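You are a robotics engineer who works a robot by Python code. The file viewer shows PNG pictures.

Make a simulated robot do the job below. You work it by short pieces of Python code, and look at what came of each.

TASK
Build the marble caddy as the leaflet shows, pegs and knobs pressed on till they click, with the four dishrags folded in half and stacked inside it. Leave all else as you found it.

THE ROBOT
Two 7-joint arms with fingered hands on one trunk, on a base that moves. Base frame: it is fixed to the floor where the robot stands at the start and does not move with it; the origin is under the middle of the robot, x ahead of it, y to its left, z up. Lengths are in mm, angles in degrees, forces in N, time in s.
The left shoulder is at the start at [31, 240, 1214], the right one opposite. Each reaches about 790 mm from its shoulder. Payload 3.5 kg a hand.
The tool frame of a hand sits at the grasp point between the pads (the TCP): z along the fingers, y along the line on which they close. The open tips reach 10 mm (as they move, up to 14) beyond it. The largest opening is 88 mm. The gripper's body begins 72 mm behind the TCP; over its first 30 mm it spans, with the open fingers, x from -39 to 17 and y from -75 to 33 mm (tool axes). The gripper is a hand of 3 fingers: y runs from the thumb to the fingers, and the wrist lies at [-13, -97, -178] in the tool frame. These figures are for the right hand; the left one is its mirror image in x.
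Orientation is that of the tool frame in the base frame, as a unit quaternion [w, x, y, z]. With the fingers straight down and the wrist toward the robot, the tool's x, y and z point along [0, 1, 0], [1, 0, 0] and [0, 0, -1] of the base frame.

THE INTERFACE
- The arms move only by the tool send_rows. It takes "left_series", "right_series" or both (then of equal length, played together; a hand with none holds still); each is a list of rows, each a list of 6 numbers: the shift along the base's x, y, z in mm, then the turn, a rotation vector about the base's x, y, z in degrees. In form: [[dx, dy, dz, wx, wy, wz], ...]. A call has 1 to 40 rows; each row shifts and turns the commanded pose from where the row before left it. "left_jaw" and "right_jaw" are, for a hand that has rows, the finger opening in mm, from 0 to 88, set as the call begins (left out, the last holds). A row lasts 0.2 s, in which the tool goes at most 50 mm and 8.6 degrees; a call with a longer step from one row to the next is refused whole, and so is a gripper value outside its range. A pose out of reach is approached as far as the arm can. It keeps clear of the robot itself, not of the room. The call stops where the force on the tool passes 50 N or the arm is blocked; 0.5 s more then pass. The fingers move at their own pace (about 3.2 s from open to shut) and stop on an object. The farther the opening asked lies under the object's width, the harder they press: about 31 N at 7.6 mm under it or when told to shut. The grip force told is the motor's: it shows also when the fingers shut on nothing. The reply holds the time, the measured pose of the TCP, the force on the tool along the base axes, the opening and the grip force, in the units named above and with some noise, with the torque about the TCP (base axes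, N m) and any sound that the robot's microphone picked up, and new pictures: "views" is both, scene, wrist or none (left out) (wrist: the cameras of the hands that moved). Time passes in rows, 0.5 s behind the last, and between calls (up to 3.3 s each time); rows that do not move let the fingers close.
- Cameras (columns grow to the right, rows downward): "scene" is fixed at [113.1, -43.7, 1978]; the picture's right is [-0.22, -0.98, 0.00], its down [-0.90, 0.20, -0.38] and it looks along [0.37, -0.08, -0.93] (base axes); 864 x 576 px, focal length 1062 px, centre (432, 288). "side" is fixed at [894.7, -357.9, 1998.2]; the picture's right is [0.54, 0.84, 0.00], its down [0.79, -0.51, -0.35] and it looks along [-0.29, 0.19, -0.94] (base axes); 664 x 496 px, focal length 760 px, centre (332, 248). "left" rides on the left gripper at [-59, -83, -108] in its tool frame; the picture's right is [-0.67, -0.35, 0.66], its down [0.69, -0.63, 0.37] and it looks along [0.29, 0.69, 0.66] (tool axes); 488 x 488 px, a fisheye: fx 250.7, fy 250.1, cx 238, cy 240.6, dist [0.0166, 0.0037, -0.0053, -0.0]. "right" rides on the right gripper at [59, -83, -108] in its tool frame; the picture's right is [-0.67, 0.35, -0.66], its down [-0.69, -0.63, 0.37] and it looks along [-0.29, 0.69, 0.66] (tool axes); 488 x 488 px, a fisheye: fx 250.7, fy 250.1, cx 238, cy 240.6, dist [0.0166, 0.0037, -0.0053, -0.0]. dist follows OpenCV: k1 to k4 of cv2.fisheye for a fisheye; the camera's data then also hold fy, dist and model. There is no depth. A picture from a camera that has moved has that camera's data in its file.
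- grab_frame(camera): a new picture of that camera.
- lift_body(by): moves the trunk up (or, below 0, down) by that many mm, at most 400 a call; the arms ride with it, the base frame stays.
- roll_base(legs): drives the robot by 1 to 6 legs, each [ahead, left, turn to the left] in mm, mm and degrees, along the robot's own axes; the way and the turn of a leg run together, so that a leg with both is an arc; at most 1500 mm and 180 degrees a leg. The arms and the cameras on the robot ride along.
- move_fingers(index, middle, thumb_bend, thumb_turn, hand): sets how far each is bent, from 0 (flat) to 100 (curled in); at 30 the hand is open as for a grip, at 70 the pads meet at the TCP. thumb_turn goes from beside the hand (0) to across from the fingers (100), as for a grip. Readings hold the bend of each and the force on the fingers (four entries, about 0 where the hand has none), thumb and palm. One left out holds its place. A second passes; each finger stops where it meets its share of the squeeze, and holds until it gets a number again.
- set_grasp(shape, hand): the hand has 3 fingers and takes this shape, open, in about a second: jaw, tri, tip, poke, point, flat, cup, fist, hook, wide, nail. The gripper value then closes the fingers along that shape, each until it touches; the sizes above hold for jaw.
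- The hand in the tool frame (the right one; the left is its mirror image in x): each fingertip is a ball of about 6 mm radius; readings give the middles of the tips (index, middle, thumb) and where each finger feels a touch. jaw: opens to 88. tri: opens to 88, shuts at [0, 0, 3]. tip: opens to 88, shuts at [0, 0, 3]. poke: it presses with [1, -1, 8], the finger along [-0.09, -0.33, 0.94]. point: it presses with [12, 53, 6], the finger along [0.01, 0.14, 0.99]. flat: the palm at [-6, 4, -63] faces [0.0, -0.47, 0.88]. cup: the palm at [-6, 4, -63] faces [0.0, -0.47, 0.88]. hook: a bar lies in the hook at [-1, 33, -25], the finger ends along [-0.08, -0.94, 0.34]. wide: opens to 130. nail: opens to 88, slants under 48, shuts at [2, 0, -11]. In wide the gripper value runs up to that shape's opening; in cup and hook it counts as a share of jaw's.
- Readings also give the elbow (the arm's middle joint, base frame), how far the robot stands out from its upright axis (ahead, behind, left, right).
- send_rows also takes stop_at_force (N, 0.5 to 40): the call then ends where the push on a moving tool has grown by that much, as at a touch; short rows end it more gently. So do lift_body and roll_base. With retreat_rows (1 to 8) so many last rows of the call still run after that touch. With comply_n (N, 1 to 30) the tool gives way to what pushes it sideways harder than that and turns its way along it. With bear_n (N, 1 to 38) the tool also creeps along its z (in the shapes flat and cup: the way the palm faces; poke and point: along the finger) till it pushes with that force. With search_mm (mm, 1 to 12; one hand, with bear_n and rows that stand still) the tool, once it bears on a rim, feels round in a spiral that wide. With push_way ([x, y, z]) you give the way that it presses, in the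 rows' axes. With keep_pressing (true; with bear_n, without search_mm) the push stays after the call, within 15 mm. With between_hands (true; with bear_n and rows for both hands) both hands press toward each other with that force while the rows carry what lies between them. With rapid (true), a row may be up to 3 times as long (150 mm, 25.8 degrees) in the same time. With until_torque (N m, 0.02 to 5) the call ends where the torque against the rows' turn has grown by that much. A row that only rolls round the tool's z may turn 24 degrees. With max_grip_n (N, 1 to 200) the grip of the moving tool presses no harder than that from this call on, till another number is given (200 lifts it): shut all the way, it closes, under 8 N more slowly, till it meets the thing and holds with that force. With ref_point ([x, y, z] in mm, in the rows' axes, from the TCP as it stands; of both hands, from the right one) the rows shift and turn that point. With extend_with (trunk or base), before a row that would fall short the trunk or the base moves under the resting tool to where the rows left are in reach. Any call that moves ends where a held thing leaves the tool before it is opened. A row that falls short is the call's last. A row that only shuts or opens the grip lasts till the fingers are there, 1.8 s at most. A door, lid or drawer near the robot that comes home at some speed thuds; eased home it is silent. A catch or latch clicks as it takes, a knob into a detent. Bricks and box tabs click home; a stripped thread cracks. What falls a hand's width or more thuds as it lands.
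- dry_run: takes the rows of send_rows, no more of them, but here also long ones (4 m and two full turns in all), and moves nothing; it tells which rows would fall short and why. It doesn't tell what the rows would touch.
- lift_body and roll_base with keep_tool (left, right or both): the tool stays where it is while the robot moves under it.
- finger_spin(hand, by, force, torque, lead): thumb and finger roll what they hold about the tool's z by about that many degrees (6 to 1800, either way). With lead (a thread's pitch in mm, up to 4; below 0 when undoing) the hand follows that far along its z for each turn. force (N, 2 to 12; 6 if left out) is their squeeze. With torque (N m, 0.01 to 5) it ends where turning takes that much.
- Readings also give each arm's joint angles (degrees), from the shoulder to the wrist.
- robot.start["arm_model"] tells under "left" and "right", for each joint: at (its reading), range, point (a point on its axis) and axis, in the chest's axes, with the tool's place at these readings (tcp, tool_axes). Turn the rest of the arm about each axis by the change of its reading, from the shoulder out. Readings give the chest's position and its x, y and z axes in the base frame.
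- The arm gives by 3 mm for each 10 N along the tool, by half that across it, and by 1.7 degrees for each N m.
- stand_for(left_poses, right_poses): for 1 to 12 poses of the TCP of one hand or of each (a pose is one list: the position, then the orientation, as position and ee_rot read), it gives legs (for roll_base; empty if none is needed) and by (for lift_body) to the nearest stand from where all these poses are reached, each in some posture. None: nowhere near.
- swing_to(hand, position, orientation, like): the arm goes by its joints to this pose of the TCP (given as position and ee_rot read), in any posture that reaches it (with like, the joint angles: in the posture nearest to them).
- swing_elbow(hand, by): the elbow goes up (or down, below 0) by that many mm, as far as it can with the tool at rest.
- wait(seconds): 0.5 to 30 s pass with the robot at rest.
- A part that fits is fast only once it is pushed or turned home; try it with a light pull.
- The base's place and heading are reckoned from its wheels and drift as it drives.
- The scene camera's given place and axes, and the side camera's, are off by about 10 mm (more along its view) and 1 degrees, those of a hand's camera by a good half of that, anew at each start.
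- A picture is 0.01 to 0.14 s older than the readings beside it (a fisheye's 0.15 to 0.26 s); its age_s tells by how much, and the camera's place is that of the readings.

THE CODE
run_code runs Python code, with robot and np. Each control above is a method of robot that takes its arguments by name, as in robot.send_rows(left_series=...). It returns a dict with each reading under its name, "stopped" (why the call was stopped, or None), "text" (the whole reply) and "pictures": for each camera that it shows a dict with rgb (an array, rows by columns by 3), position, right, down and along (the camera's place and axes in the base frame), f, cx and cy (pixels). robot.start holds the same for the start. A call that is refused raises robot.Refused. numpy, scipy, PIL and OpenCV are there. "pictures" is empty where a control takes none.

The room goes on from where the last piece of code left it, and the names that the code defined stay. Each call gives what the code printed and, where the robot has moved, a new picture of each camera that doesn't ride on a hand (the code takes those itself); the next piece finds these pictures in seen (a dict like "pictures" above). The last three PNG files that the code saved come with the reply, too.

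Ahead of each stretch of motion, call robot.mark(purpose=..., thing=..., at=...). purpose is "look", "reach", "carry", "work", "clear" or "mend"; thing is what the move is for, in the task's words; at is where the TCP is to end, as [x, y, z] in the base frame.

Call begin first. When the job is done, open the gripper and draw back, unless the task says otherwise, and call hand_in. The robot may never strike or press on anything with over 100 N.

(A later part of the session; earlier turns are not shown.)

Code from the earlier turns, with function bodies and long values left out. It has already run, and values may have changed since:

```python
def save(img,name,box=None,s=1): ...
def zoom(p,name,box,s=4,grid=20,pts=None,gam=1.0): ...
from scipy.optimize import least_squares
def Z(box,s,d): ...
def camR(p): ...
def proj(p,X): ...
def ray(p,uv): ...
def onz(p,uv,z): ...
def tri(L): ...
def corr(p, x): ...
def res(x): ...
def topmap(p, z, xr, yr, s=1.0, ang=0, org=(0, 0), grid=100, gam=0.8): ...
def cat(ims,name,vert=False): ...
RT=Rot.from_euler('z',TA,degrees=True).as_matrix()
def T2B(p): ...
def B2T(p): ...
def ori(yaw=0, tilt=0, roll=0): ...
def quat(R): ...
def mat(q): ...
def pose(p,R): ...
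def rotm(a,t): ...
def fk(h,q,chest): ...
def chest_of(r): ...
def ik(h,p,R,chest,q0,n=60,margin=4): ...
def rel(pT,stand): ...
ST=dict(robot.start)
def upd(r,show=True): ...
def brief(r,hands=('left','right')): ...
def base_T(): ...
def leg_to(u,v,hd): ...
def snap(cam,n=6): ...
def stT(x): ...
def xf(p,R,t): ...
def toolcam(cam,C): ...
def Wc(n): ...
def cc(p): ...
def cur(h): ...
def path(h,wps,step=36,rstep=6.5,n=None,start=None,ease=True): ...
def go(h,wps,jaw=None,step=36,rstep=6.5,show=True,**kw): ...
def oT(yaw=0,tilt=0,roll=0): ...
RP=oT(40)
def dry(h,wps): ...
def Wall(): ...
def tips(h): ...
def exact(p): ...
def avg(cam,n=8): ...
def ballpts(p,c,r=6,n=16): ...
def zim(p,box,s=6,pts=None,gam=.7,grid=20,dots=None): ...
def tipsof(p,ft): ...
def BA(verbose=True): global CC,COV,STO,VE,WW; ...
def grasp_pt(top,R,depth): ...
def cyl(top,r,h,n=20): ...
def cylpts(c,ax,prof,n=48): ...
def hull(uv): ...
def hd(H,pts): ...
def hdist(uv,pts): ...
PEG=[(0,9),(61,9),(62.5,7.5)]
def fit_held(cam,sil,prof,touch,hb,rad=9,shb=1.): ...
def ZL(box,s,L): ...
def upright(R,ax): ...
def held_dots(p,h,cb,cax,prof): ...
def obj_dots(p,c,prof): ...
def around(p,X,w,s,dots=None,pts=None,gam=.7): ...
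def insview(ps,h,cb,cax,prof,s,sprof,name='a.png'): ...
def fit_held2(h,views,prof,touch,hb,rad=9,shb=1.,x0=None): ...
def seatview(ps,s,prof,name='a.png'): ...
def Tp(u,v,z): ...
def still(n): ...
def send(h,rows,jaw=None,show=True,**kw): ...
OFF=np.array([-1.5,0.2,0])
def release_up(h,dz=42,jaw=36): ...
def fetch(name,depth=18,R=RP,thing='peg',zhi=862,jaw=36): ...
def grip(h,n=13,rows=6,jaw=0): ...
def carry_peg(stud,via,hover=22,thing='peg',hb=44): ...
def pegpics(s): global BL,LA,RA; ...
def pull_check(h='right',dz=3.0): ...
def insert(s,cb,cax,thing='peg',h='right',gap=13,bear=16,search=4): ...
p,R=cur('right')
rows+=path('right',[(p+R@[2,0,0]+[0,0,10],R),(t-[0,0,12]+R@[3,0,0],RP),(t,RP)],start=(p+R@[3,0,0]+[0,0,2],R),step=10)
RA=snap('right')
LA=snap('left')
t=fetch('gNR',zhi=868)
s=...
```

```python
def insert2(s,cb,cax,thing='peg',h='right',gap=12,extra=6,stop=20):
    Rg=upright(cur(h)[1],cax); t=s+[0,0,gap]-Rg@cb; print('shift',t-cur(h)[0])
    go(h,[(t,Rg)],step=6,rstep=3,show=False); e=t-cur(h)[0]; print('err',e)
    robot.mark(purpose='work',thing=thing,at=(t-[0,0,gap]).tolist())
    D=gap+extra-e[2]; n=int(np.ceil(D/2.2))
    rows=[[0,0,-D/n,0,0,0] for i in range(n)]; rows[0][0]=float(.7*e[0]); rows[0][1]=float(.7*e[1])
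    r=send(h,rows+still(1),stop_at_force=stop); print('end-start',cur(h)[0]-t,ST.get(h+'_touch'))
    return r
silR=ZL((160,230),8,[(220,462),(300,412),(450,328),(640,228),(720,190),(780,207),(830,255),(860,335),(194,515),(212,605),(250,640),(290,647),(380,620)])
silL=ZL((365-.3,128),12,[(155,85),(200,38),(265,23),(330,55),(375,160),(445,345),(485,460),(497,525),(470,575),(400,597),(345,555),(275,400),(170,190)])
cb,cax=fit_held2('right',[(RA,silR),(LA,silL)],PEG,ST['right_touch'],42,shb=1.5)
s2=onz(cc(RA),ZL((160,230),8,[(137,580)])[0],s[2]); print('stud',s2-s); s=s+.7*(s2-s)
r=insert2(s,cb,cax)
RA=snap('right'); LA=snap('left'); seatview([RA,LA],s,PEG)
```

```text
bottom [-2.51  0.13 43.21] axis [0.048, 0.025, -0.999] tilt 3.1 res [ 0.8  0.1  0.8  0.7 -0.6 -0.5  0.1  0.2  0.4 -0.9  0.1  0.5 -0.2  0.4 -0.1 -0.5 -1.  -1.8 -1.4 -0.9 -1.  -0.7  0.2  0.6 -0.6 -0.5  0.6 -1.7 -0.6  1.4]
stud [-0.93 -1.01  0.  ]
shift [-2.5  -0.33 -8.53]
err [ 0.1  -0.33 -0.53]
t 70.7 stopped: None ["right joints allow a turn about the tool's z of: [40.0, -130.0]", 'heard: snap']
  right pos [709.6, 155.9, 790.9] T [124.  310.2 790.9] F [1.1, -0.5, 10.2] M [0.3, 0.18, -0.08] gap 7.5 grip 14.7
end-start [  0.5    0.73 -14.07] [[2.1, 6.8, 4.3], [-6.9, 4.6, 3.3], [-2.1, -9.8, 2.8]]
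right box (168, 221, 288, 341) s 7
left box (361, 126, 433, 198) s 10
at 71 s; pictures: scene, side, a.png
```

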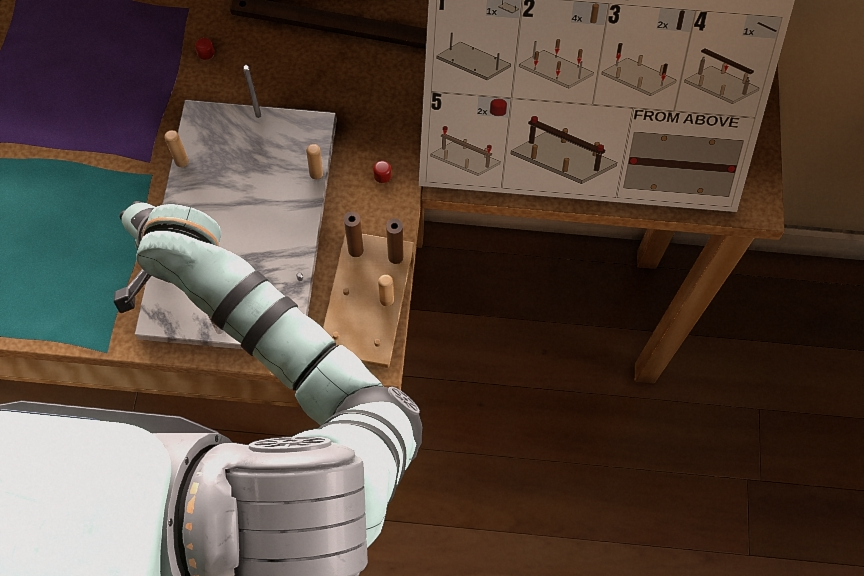

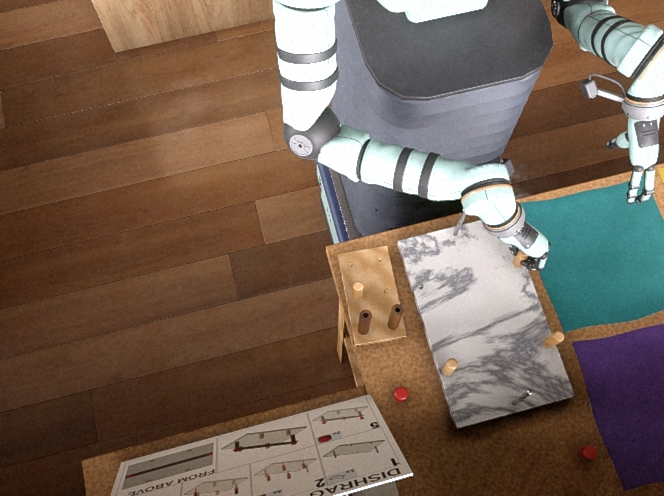

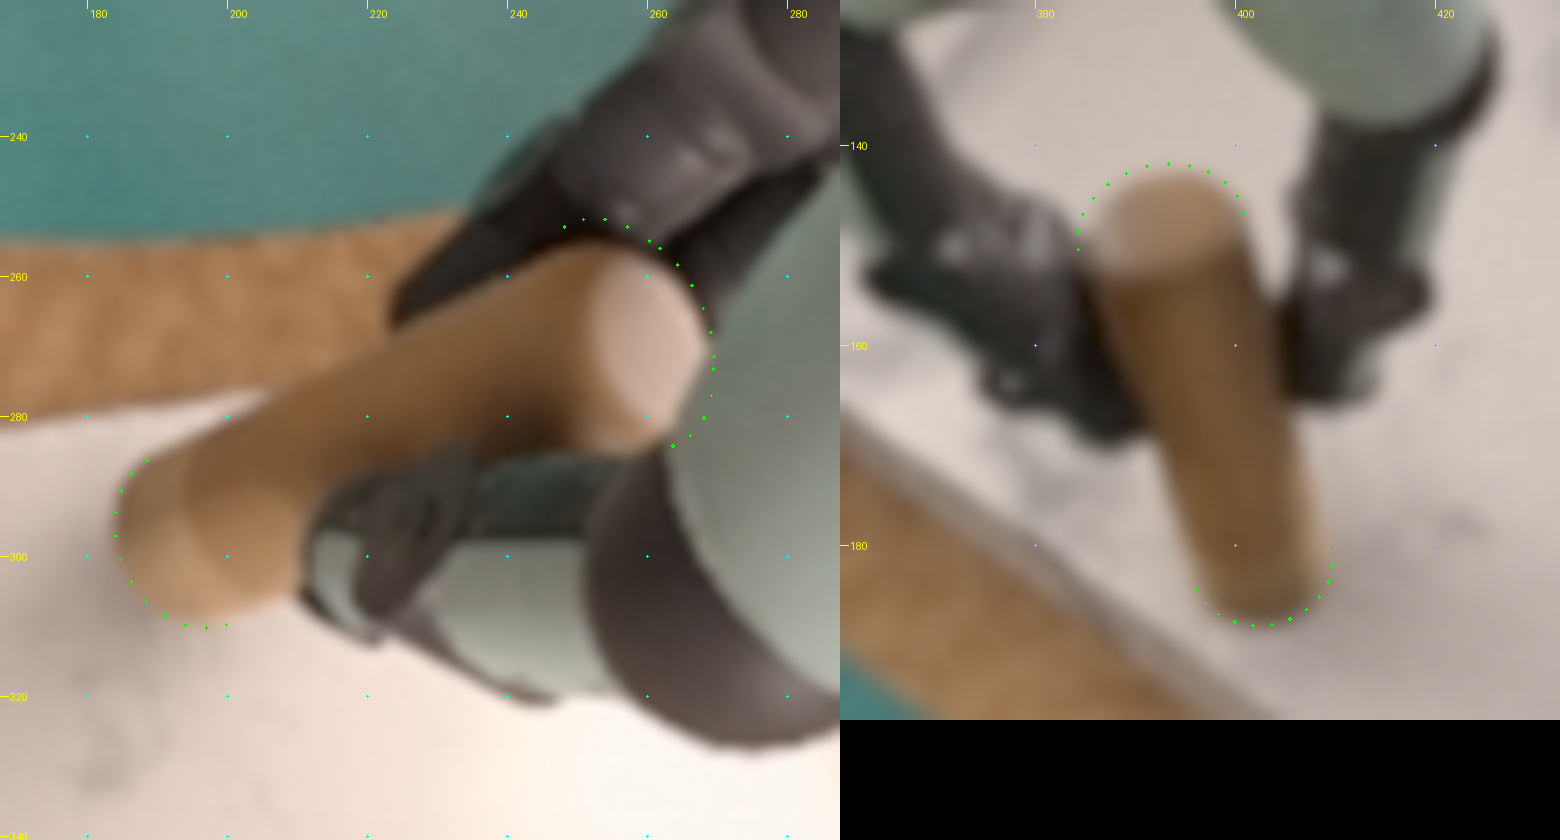

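```python
def pull_check(h='right',target=4.):
    z0=cur(h)[0][2]; f0=ST[h+'_contact_force'][2]; dz=(max(f0,0)+target)*.47
    r=send(h,[[0,0,dz/3,0,0,0]]*3+still(2),show=False)
    f=r.get(h+'_mean force',ST[h+'_contact_force'])
    print('pull: rose',round(cur(h)[0][2]-z0,1),'of',round(dz,1),'force',f0,'->',f,r['stopped']); return f[2]
f=pull_check()
if f<-2:
    t=fetch('gMR',zhi=868)
    r=grip('right',15,7)
    if ST['right_gripper_force']>7 and ST['right_finger_gap']>5:
        s=carry_peg('sNRb',[Tp(104,55,836),Tp(114,112,836)],hb=42)
        print(ST['right_gripper_force'])
        pegpics(s)
```

```text
pull: rose 1.2 of 6.7 force 10.2 -> [1.44, 0.63, -1.51] None
at 72 s; pictures: scene, side
```

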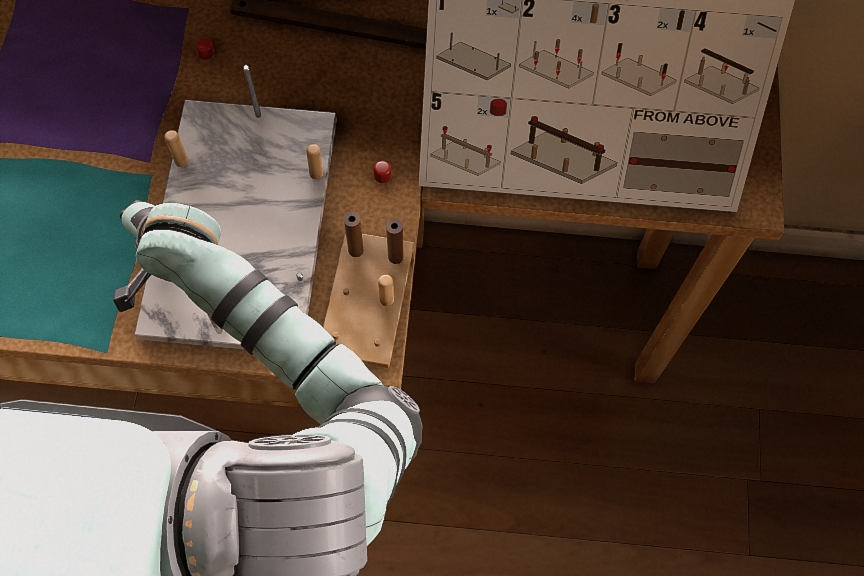

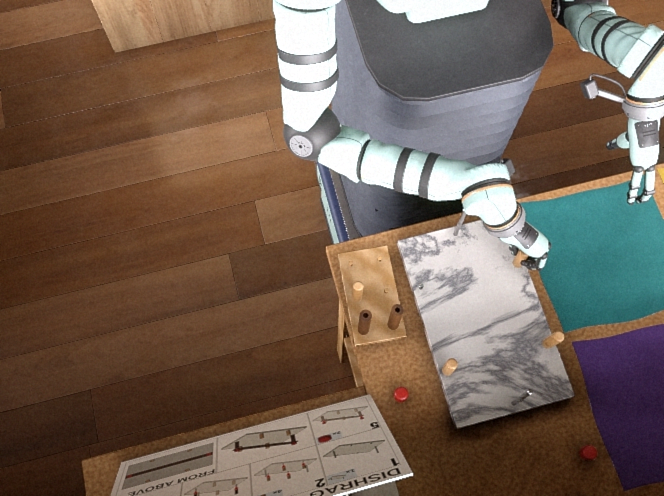

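```python
t=fetch('gMR',zhi=868)
r=grip('right',15,7)
if ST['right_gripper_force']>7 and ST['right_finger_gap']>5:
    s=carry_peg('sNRb',[Tp(104,55,836),Tp(114,112,836)],hb=42)
    print(ST['right_gripper_force'])
    pegpics(s)
```

```text
t 78.1 stopped: None ["right joints allow a turn about the tool's z of: [100.0, -240.0]"]
  right pos [604.9, -112.0, 784.7] T [108.7  23.  784.7] F [1.0, -0.8, -1.4] M [0.12, 0.34, -0.01] gap 35.7 grip 0.1
err [-0.48 -0.5  -0.73]
t 80.8 stopped: None ["right joints allow a turn about the tool's z of: [100.0, -240.0]"]
  right pos [604.9, -111.9, 784.9] T [108.6  23.1 784.9] F [1.1, -0.7, -1.3] M [0.13, 0.35, 0.0] gap 8.5 grip 10.4
[[2.8, 7.8, 4.1], [-6.9, 7.4, 2.7], [-0.2, -7.9, 3.0]] [8.4, 4.3, 0.0, 0.0, 11.0, 0.1]
t 82.9 stopped: None ["right joints allow a turn about the tool's z of: [80.0, -260.0]"]
  right pos [653.6, -13.0, 813.4] T [123.8 132.3 813.4] F [-0.8, -0.4, -1.0] M [-0.23, 0.05, -0.09] gap 8.2 grip 15.1
err [0.24 0.28 0.1 ] [[3.1, 6.5, 4.3], [-7.0, 7.2, 2.5], [-1.1, -9.4, 2.8]] [11.7, 7.1, 0.0, 0.1, 14.8, 0.0]
15.1
left box (438, 42, 498, 102)
at 83 s; pictures: scene, side, a.png
```

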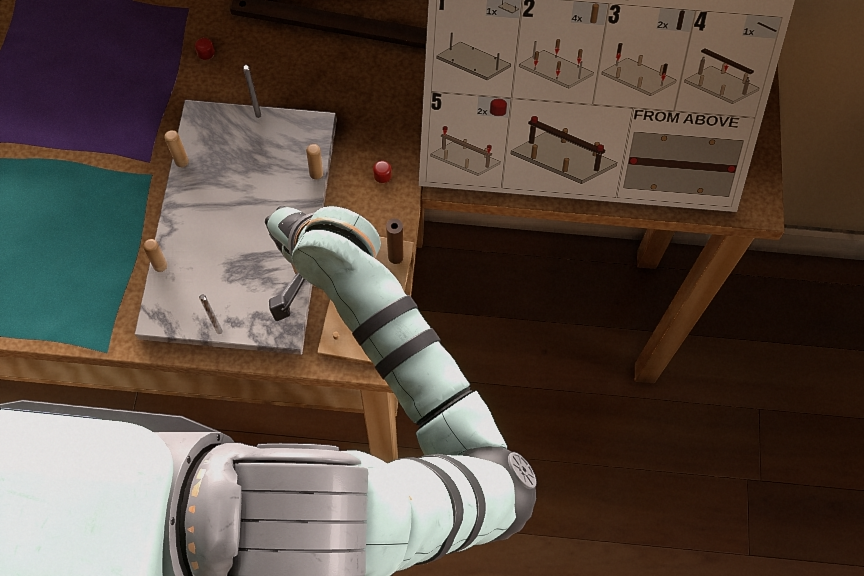

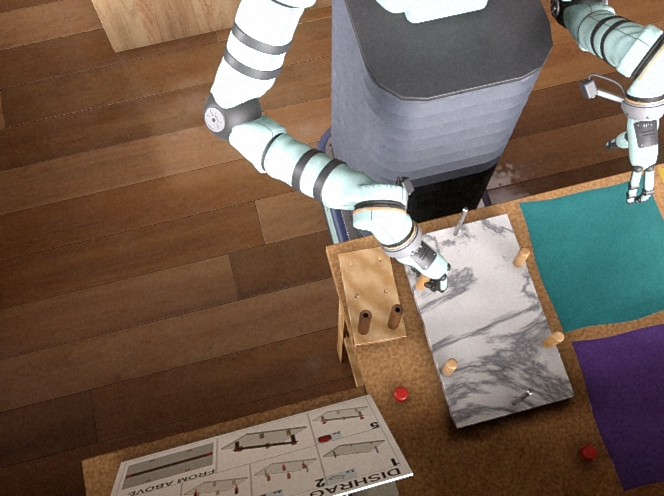

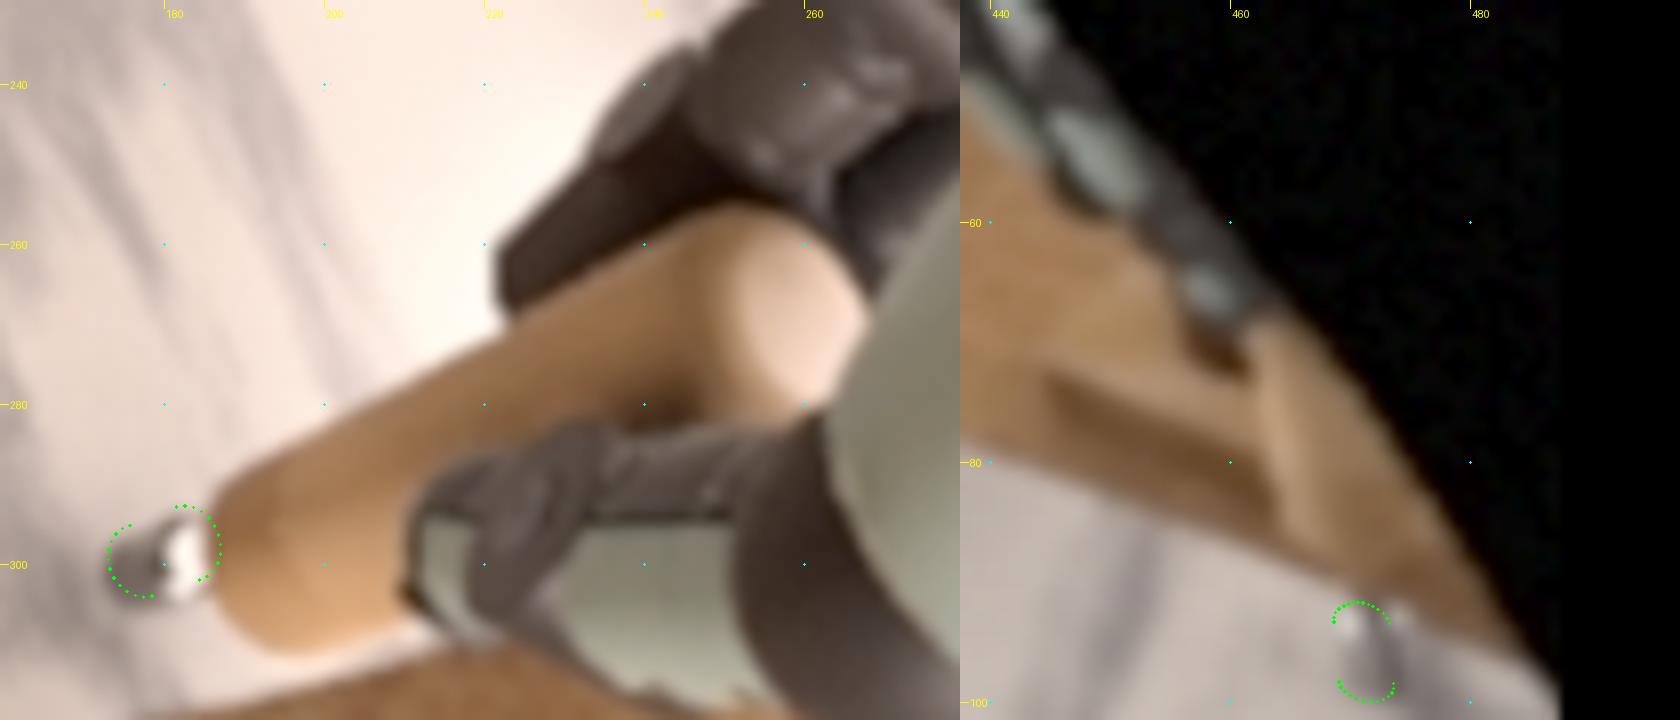

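```python
silR=ZL((160,230),8,[(235,475),(340,415),(500,328),(660,232),(730,200),(790,215),(835,255),(868,315),(208,530),(220,610),(260,650),(300,656),(385,628)])
cb,cax=fit_held2('right',[(RA,silR)],PEG,ST['right_touch'],42.5,shb=1.2)
s2=onz(cc(RA),ZL((160,230),8,[(143,571)])[0],s[2]); print('stud',s2-s); s=s+.7*(s2-s)
r=insert2(s,cb,cax)
if 'snap' in r['text']: pull_check(target=5.5)
RA=snap('right'); seatview([RA],s,PEG)
```

```text
bottom [-3.74 -0.54 41.59] axis [0.06, 0.009, -0.998] tilt 3.5 res [-0.8 -0.2 -0.2 -0.7  0.5  0.3  0.3 -0.  -0.  -0.8  0.6  0.7 -0.7 -1.4 -1.5  0.4  0.4]
stud [-0.38 -0.93  0.  ]
shift [ -0.17   0.63 -10.16]
err [-0.67 -0.27 -0.16]
t 86.0 stopped: None ["right joints allow a turn about the tool's z of: [80.0, -250.0]", 'heard: snap']
  right pos [653.2, -11.4, 791.2] T [122.9 133.7 791.2] F [-0.8, -1.4, 13.1] M [-0.01, 0.17, 0.05] gap 8.8 grip 15.6
end-start [ -0.23   0.97 -12.04] [[3.0, 7.5, 3.0], [-7.3, 6.9, 2.6], [-1.2, -10.1, 3.1]]
pull: rose 1.7 of 8.7 force 13.1 -> [-0.73, -1.2, -2.94] None
right box (167, 223, 287, 343) s 7
at 87 s; pictures: scene, side, a.png
```

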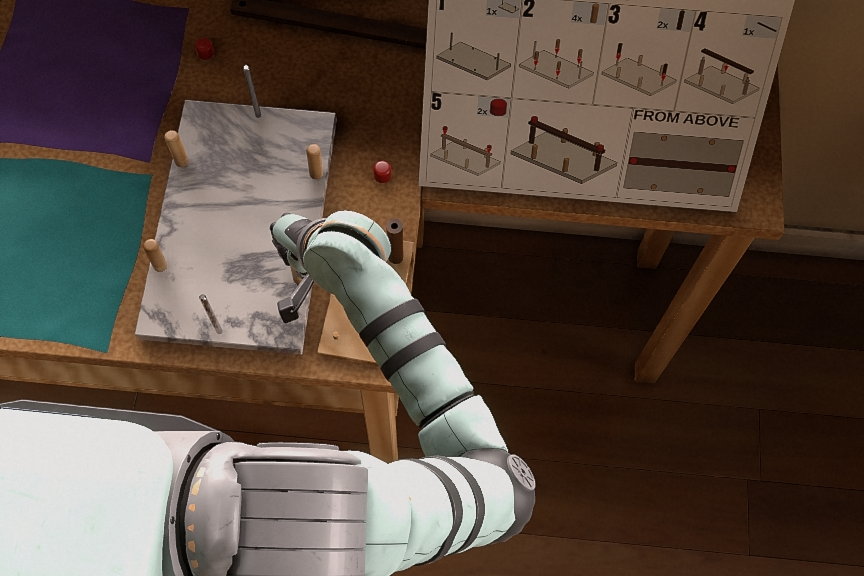

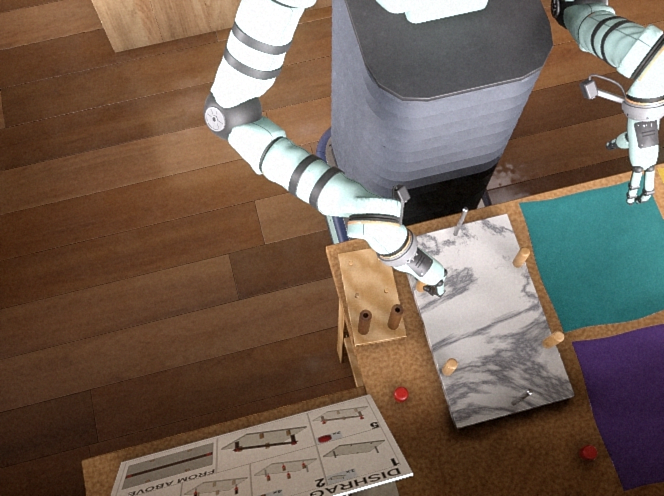

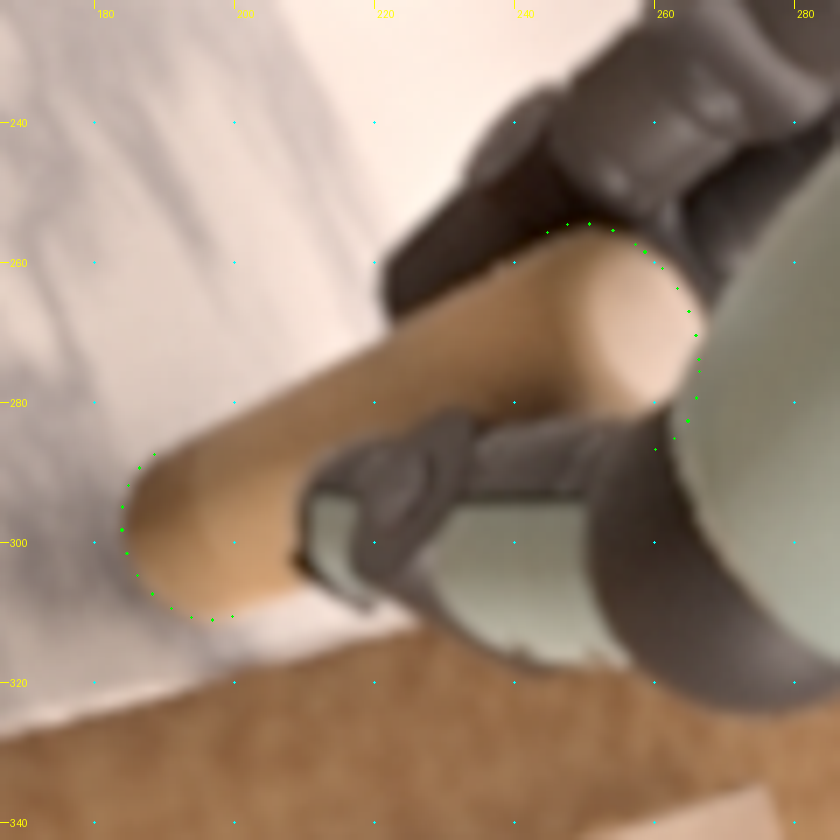

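```python
SLV=[(0,9.5),(91.5,9.5),(92,9.)]
def fetch(name,depth=18,R=RP,thing='peg',zhi=862,jaw=36,up=38):
    p,R0=cur('right'); t=grasp_pt(Wc(name),R,depth)
    robot.mark(purpose='reach',thing=thing,at=t.tolist())
    a=p+[0,0,up]; b=t+[0,0,depth+22]; m=(a+b)/2; m[2]=max(zhi,a[2]+10,b[2]+10)
    a2=a+.15*(b-a); a2[2]=m[2]-6; b2=b+.12*(a-b); b2[2]=m[2]-5
    rows=still(2)+path('right',[(a,R0),(a2,R0),(m,R),(b2,R),(b,R),(t+[0,0,depth+10],R)],step=36)
    r=send('right',rows,jaw,show=False)
    if r['stopped']: brief(r); return
    r=go('right',[(t,R)],step=14); print('err',t-cur('right')[0])
    return t
t=fetch('vL',depth=25,thing='sleeve',jaw=38)
R8=snap('right')
cat([around(R8,Wc('vL')-[0,0,40],75,6,obj_dots(R8,Wc('vL')-[0,0,92],SLV))],'a.png')
```

```text
t 91.2 stopped: None ["right joints allow a turn about the tool's z of: [100.0, -240.0]"]
  right pos [678.7, -87.6, 806.4] T [171.1  69.3 806.4] F [0.8, -1.7, 0.7] M [0.09, 0.28, 0.02] gap 39.1 grip 0.0
err [ 0.78 -0.64  0.13]
right box (143, 211, 293, 361) s 6
at 91 s; pictures: scene, side, a.png
```

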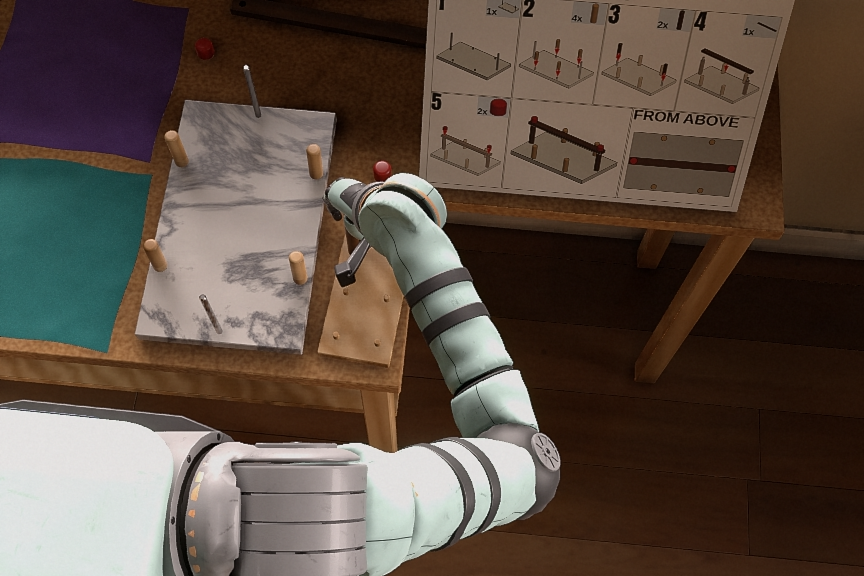

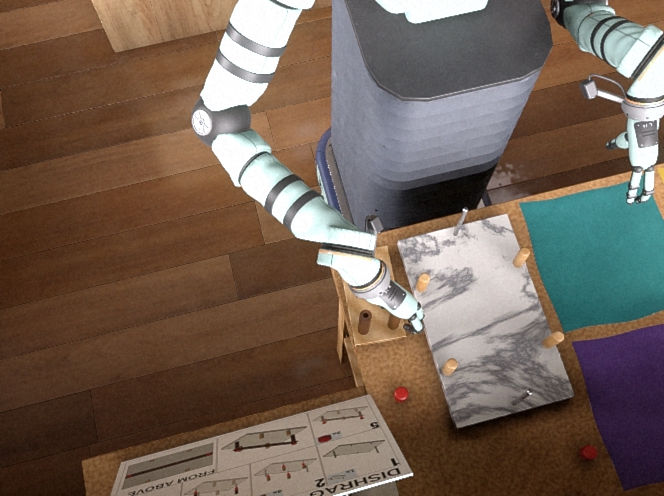

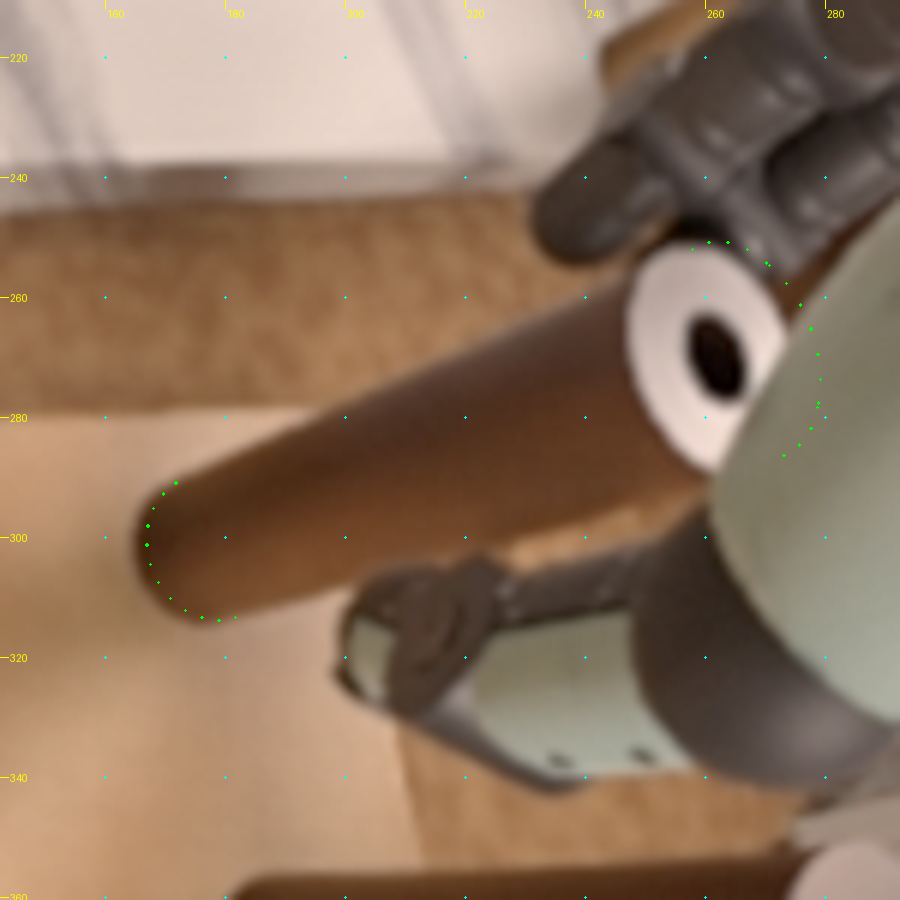

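```python
sil=ZL((143,211),6,[(180,480),(300,418),(450,354),(600,290),(660,248),(700,240),(750,272),(780,320),(135,540),(150,590),(200,626),(300,600),(560,528),(680,492)])
ctr=ZL((143,211),6,[(716,357)])[0]; q=cc(R8); v0=Wc('vL')
def res(x):
    c=np.array([v0[0]+x[0],v0[1]+x[1],x[4]])
    return np.r_[hdist(proj(q,cylpts(c,np.array([0,0,1.]),[(0,x[2]),(x[3],x[2])])),sil)/.5,(proj(q,c+[0,0,x[3]])[0]-ctr)/.4,(x[4]-739.6)/.5]
f=least_squares(res,[0,0,10,91,739.6]); print(f.x,f.fun.round(1),(RT.T@np.r_[f.x[:2],0]))
```

```text
[ -1.24   0.43   9.97  89.43 739.6 ] [-1.7  0.4 -1.1 -2.6  1.8  2.   0.8 -0.  -0.1 -0.1  0.4 -0.7  0.5  0.1  1.5 -0.  -0. ] [-1.32  0.02  0.  ]
at 91 s; pictures: none, as the robot has not moved
```

```python
SLV=[(0,10),(90,10)]
ROD=[(0,3.5),(108,3.5),(110,2.)]
def carry_slv(rod,via,hover=22,hb=66):
    p,R=cur('right'); s=Wc(rod); t=s-R@np.array([-2,0,hb])+[0,0,hover]
    robot.mark(purpose='carry',thing='sleeve',at=(t-[0,0,hover+110]).tolist())
    rows=[[0,0,3,0,0,0],[0,0,8,0,0,0]]+path('right',[(p+[0,0,36],R)]+[(v,R) for v in via]+[(t+[0,0,6],R),(t,R)],start=(p+[0,0,11],R))
    r=send('right',rows); print('err',t-cur('right')[0],ST.get('right_touch'),ST['right_finger forces'])
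    return s
def slvpics(s):
    global RA,LA,DA,BL
    RA=snap('right'); LA=snap('left'); DA=snap('side')
    u,v=proj(cc(LA),s+[0,0,50])[0]; BL=(int(u-40),int(v-40),int(u+40),int(v+40)); print('left box',BL)
    cat([zim(RA,(140,230,290,330),7,dots=obj_dots(RA,s-[0,0,110],ROD),gam=.6),zim(LA,BL,9,dots=obj_dots(LA,s-[0,0,110],ROD),gam=.6)],'a.png')
r=grip('right',15,7)
if ST['right_gripper_force']>7 and ST['right_finger_gap']>5:
    s=carry_slv('rFt',[Tp(205,100,905),Tp(290,175,955)])
    slvpics(s)
```

```text
t 94.2 stopped: None ["right joints allow a turn about the tool's z of: [100.0, -240.0]"]
  right pos [678.8, -87.6, 806.7] T [171.2  69.4 806.7] F [0.9, -1.7, 0.8] M [0.09, 0.27, 0.0] gap 11.6 grip 15.4
[[3.3, 5.1, 1.7], [-9.8, 9.1, 3.0], [-0.7, -7.4, 1.3]] [6.5, 9.0, 0.0, 0.1, 11.3, 0.0]
t 97.9 stopped: None ["right joints allow a turn about the tool's z of: [90.0, -30.0]"]
  right pos [900.6, -0.7, 946.4] T [354.5 221.5 946.4] F [1.0, -0.7, 0.2] M [-0.09, 0.34, -0.04] gap 10.5 grip 15.0
err [-0.15  0.79  1.26] [[2.3, 3.8, 3.3], [-8.4, 8.4, 3.0], [-0.8, -7.7, 1.6]] [6.8, 11.4, 0.0, 0.1, 12.9, 0.1]
left box (242, -19, 322, 60)
at 98 s; pictures: scene, side, a.png
```

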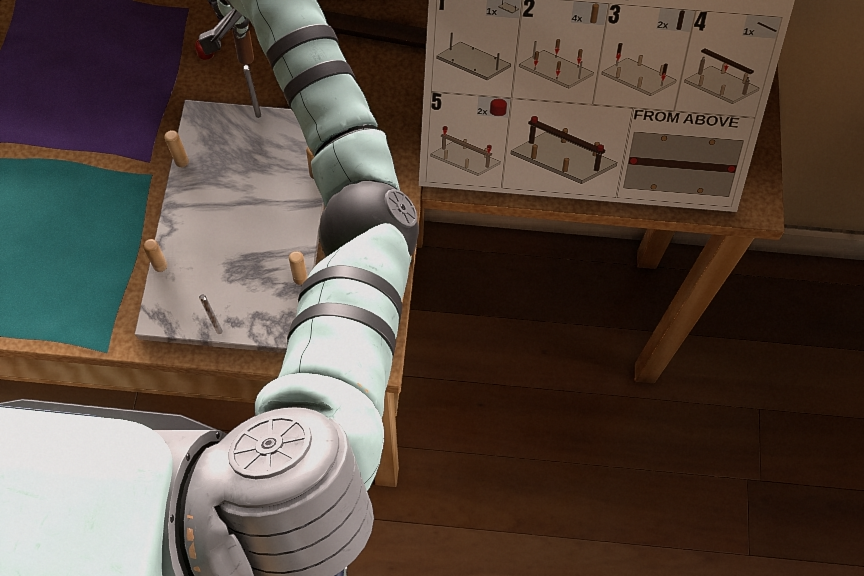

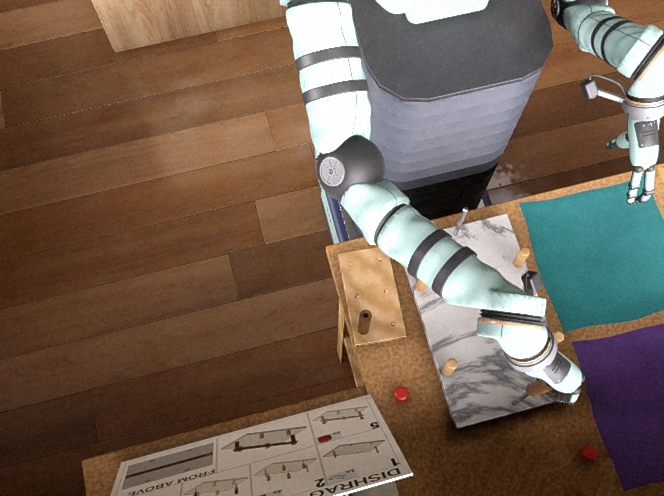

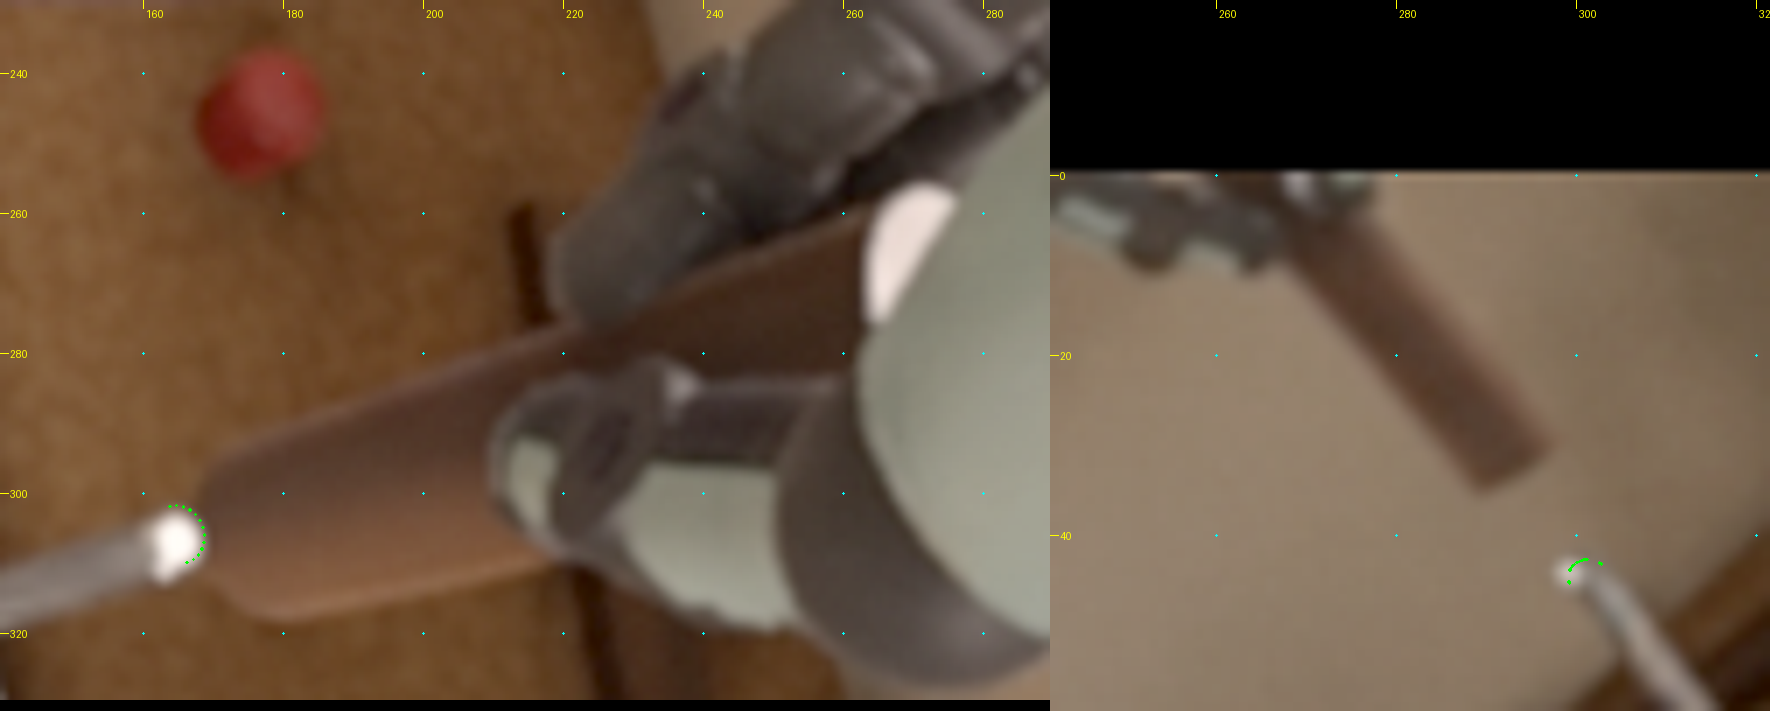

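```python
silR=ZL((140,230),7,[(220,455),(350,405),(520,335),(700,265),(850,208),(920,184),(950,196),(197,505),(215,585),(270,621),(330,613),(450,592),(550,570)])
silL=ZL((242+.5,-19),9,[(240,262),(330,365),(420,480),(435,495),(500,458),(490,425),(420,335),(335,232)])
fit_held2('right',[(RA,silR)],SLV,ST['right_touch'],65,rad=10,shb=2)
cb,cax=fit_held2('right',[(RA,silR),(LA,silL)],SLV,ST['right_touch'],65,rad=10,shb=2)
SA=snap('scene')
def ring(p,h,cb,cax,s,r): t,R=cur(h); return proj(cc(p),t+cylpts(cb,cax,[(s,r)],24)@R.T)
ims=[around(p,s+[0,0,25],w,sc,np.vstack([held_dots(p,'right',cb,cax,SLV),obj_dots(p,s-[0,0,110],ROD),ring(p,'right',cb,cax,90,10)]),gam=.6) for p,w,sc in((SA,30,10),(DA,30,10))]
cat(ims,'a.png')
zim(RA,(100,230,290,360),7,dots=np.vstack([held_dots(RA,'right',cb,cax,SLV),obj_dots(RA,s-[0,0,110],ROD),ring(RA,'right',cb,cax,90,10)]),gam=.6).save('b.png')
```

```text
bottom [-2.75 -2.64 63.38] axis [-0.049, 0.038, -0.998] tilt 3.6 res [-0.8  1.1  0.   0.8  0.8  0.4  0.5 -0.1 -0.  -0.2 -0.8 -0.7  1.4  2.1 -1.6 -1.5 -1.7]
bottom [-2.78 -2.6  63.48] axis [-0.049, 0.037, -0.998] tilt 3.5 res [-0.8  1.1  0.   0.8  0.8  0.4  0.7  0.2 -0.  -0.2 -0.7 -0.6  1.4  2.1 -2.4 -2.1 -0.8  0.7  0.7 -1.9 -1.1 -0.6 -1.6 -1.5 -1.8]
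scene box (212, 25, 272, 85) s 10
side box (503, 358, 563, 418) s 10
at 98 s; pictures: a.png, b.png
```

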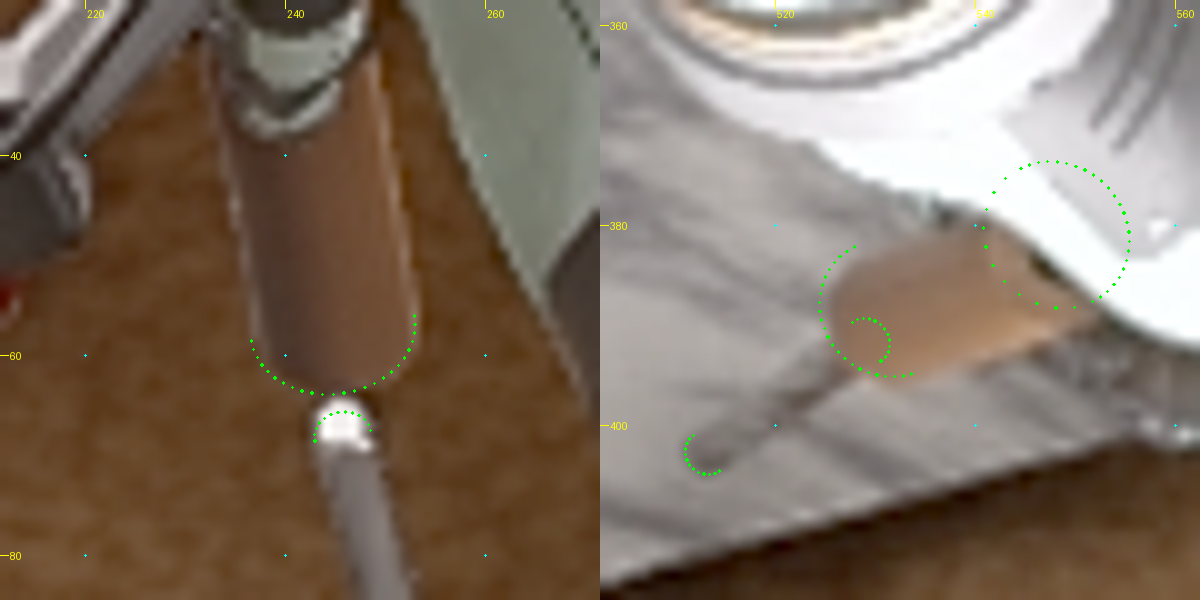

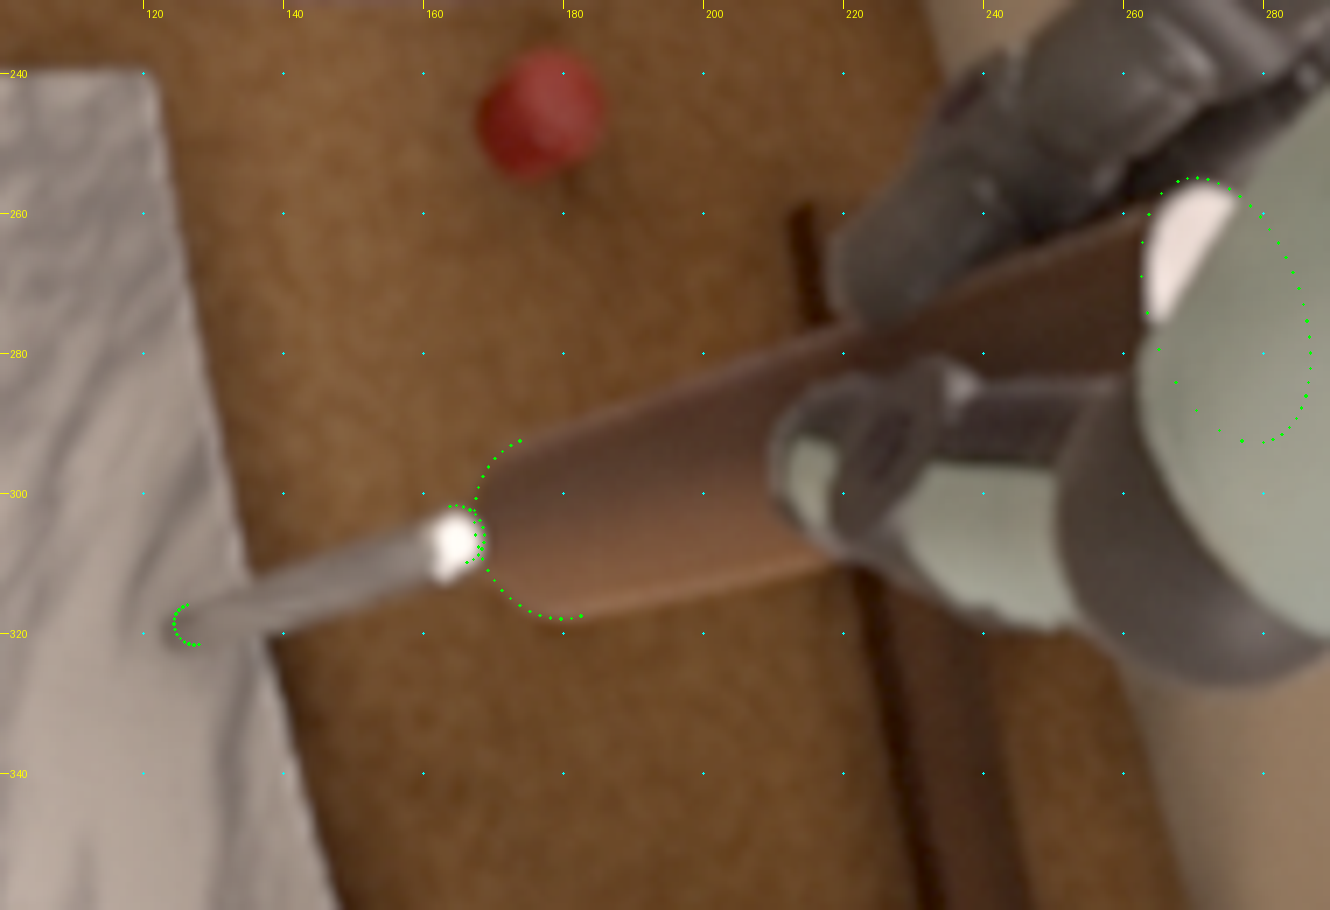

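```python
s=Wc('rFt')+RT@[0,-.6,0]
Rg=upright(cur('right')[1],cax); t=s+[0,0,5]-Rg@cb; print('shift',t-cur('right')[0])
go('right',[(t,Rg)],step=8,rstep=3); e=t-cur('right')[0]; print(e)
rows=[[0,0,-2.5,0,0,0] for i in range(8)]; rows[0][0]=float(.7*e[0]); rows[0][1]=float(.7*e[1])
r=send('right',rows,stop_at_force=6); print(cur('right')[0]-t)
slvpics(s)
```

```text
shift [ -1.48   3.54 -18.41]
t 99.1 stopped: None ["right joints allow a turn about the tool's z of: [90.0, -30.0]"]
  right pos [898.9, 2.5, 928.7] T [351.9 224.  928.7] F [0.6, -0.4, 0.0] M [-0.16, 0.14, -0.09] gap 10.9 grip 14.7
[ 0.22  0.34 -0.71]
t 100.5 stopped: stopped in row 5 (right hand): the force on the tool changed by as much as was asked; the commanded pose now lies on the row's line, as far along as the tool got ["right joints allow a turn about the tool's z of: [90.0, -30.0]", "stopped in row 5 (right hand): the force on the tool changed by as much as was asked; the commanded pose now lies on the row's line, as far along as the tool got"]
  right pos [899.8, 2.9, 924.6] T [352.6 224.7 924.6] F [0.1, -0.7, 1.1] M [-0.03, 0.25, -0.02] gap 10.2 grip 15.0
[ 0.68  0.06 -3.39]
left box (242, -20, 322, 59)
at 101 s; pictures: scene, side, a.png
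```

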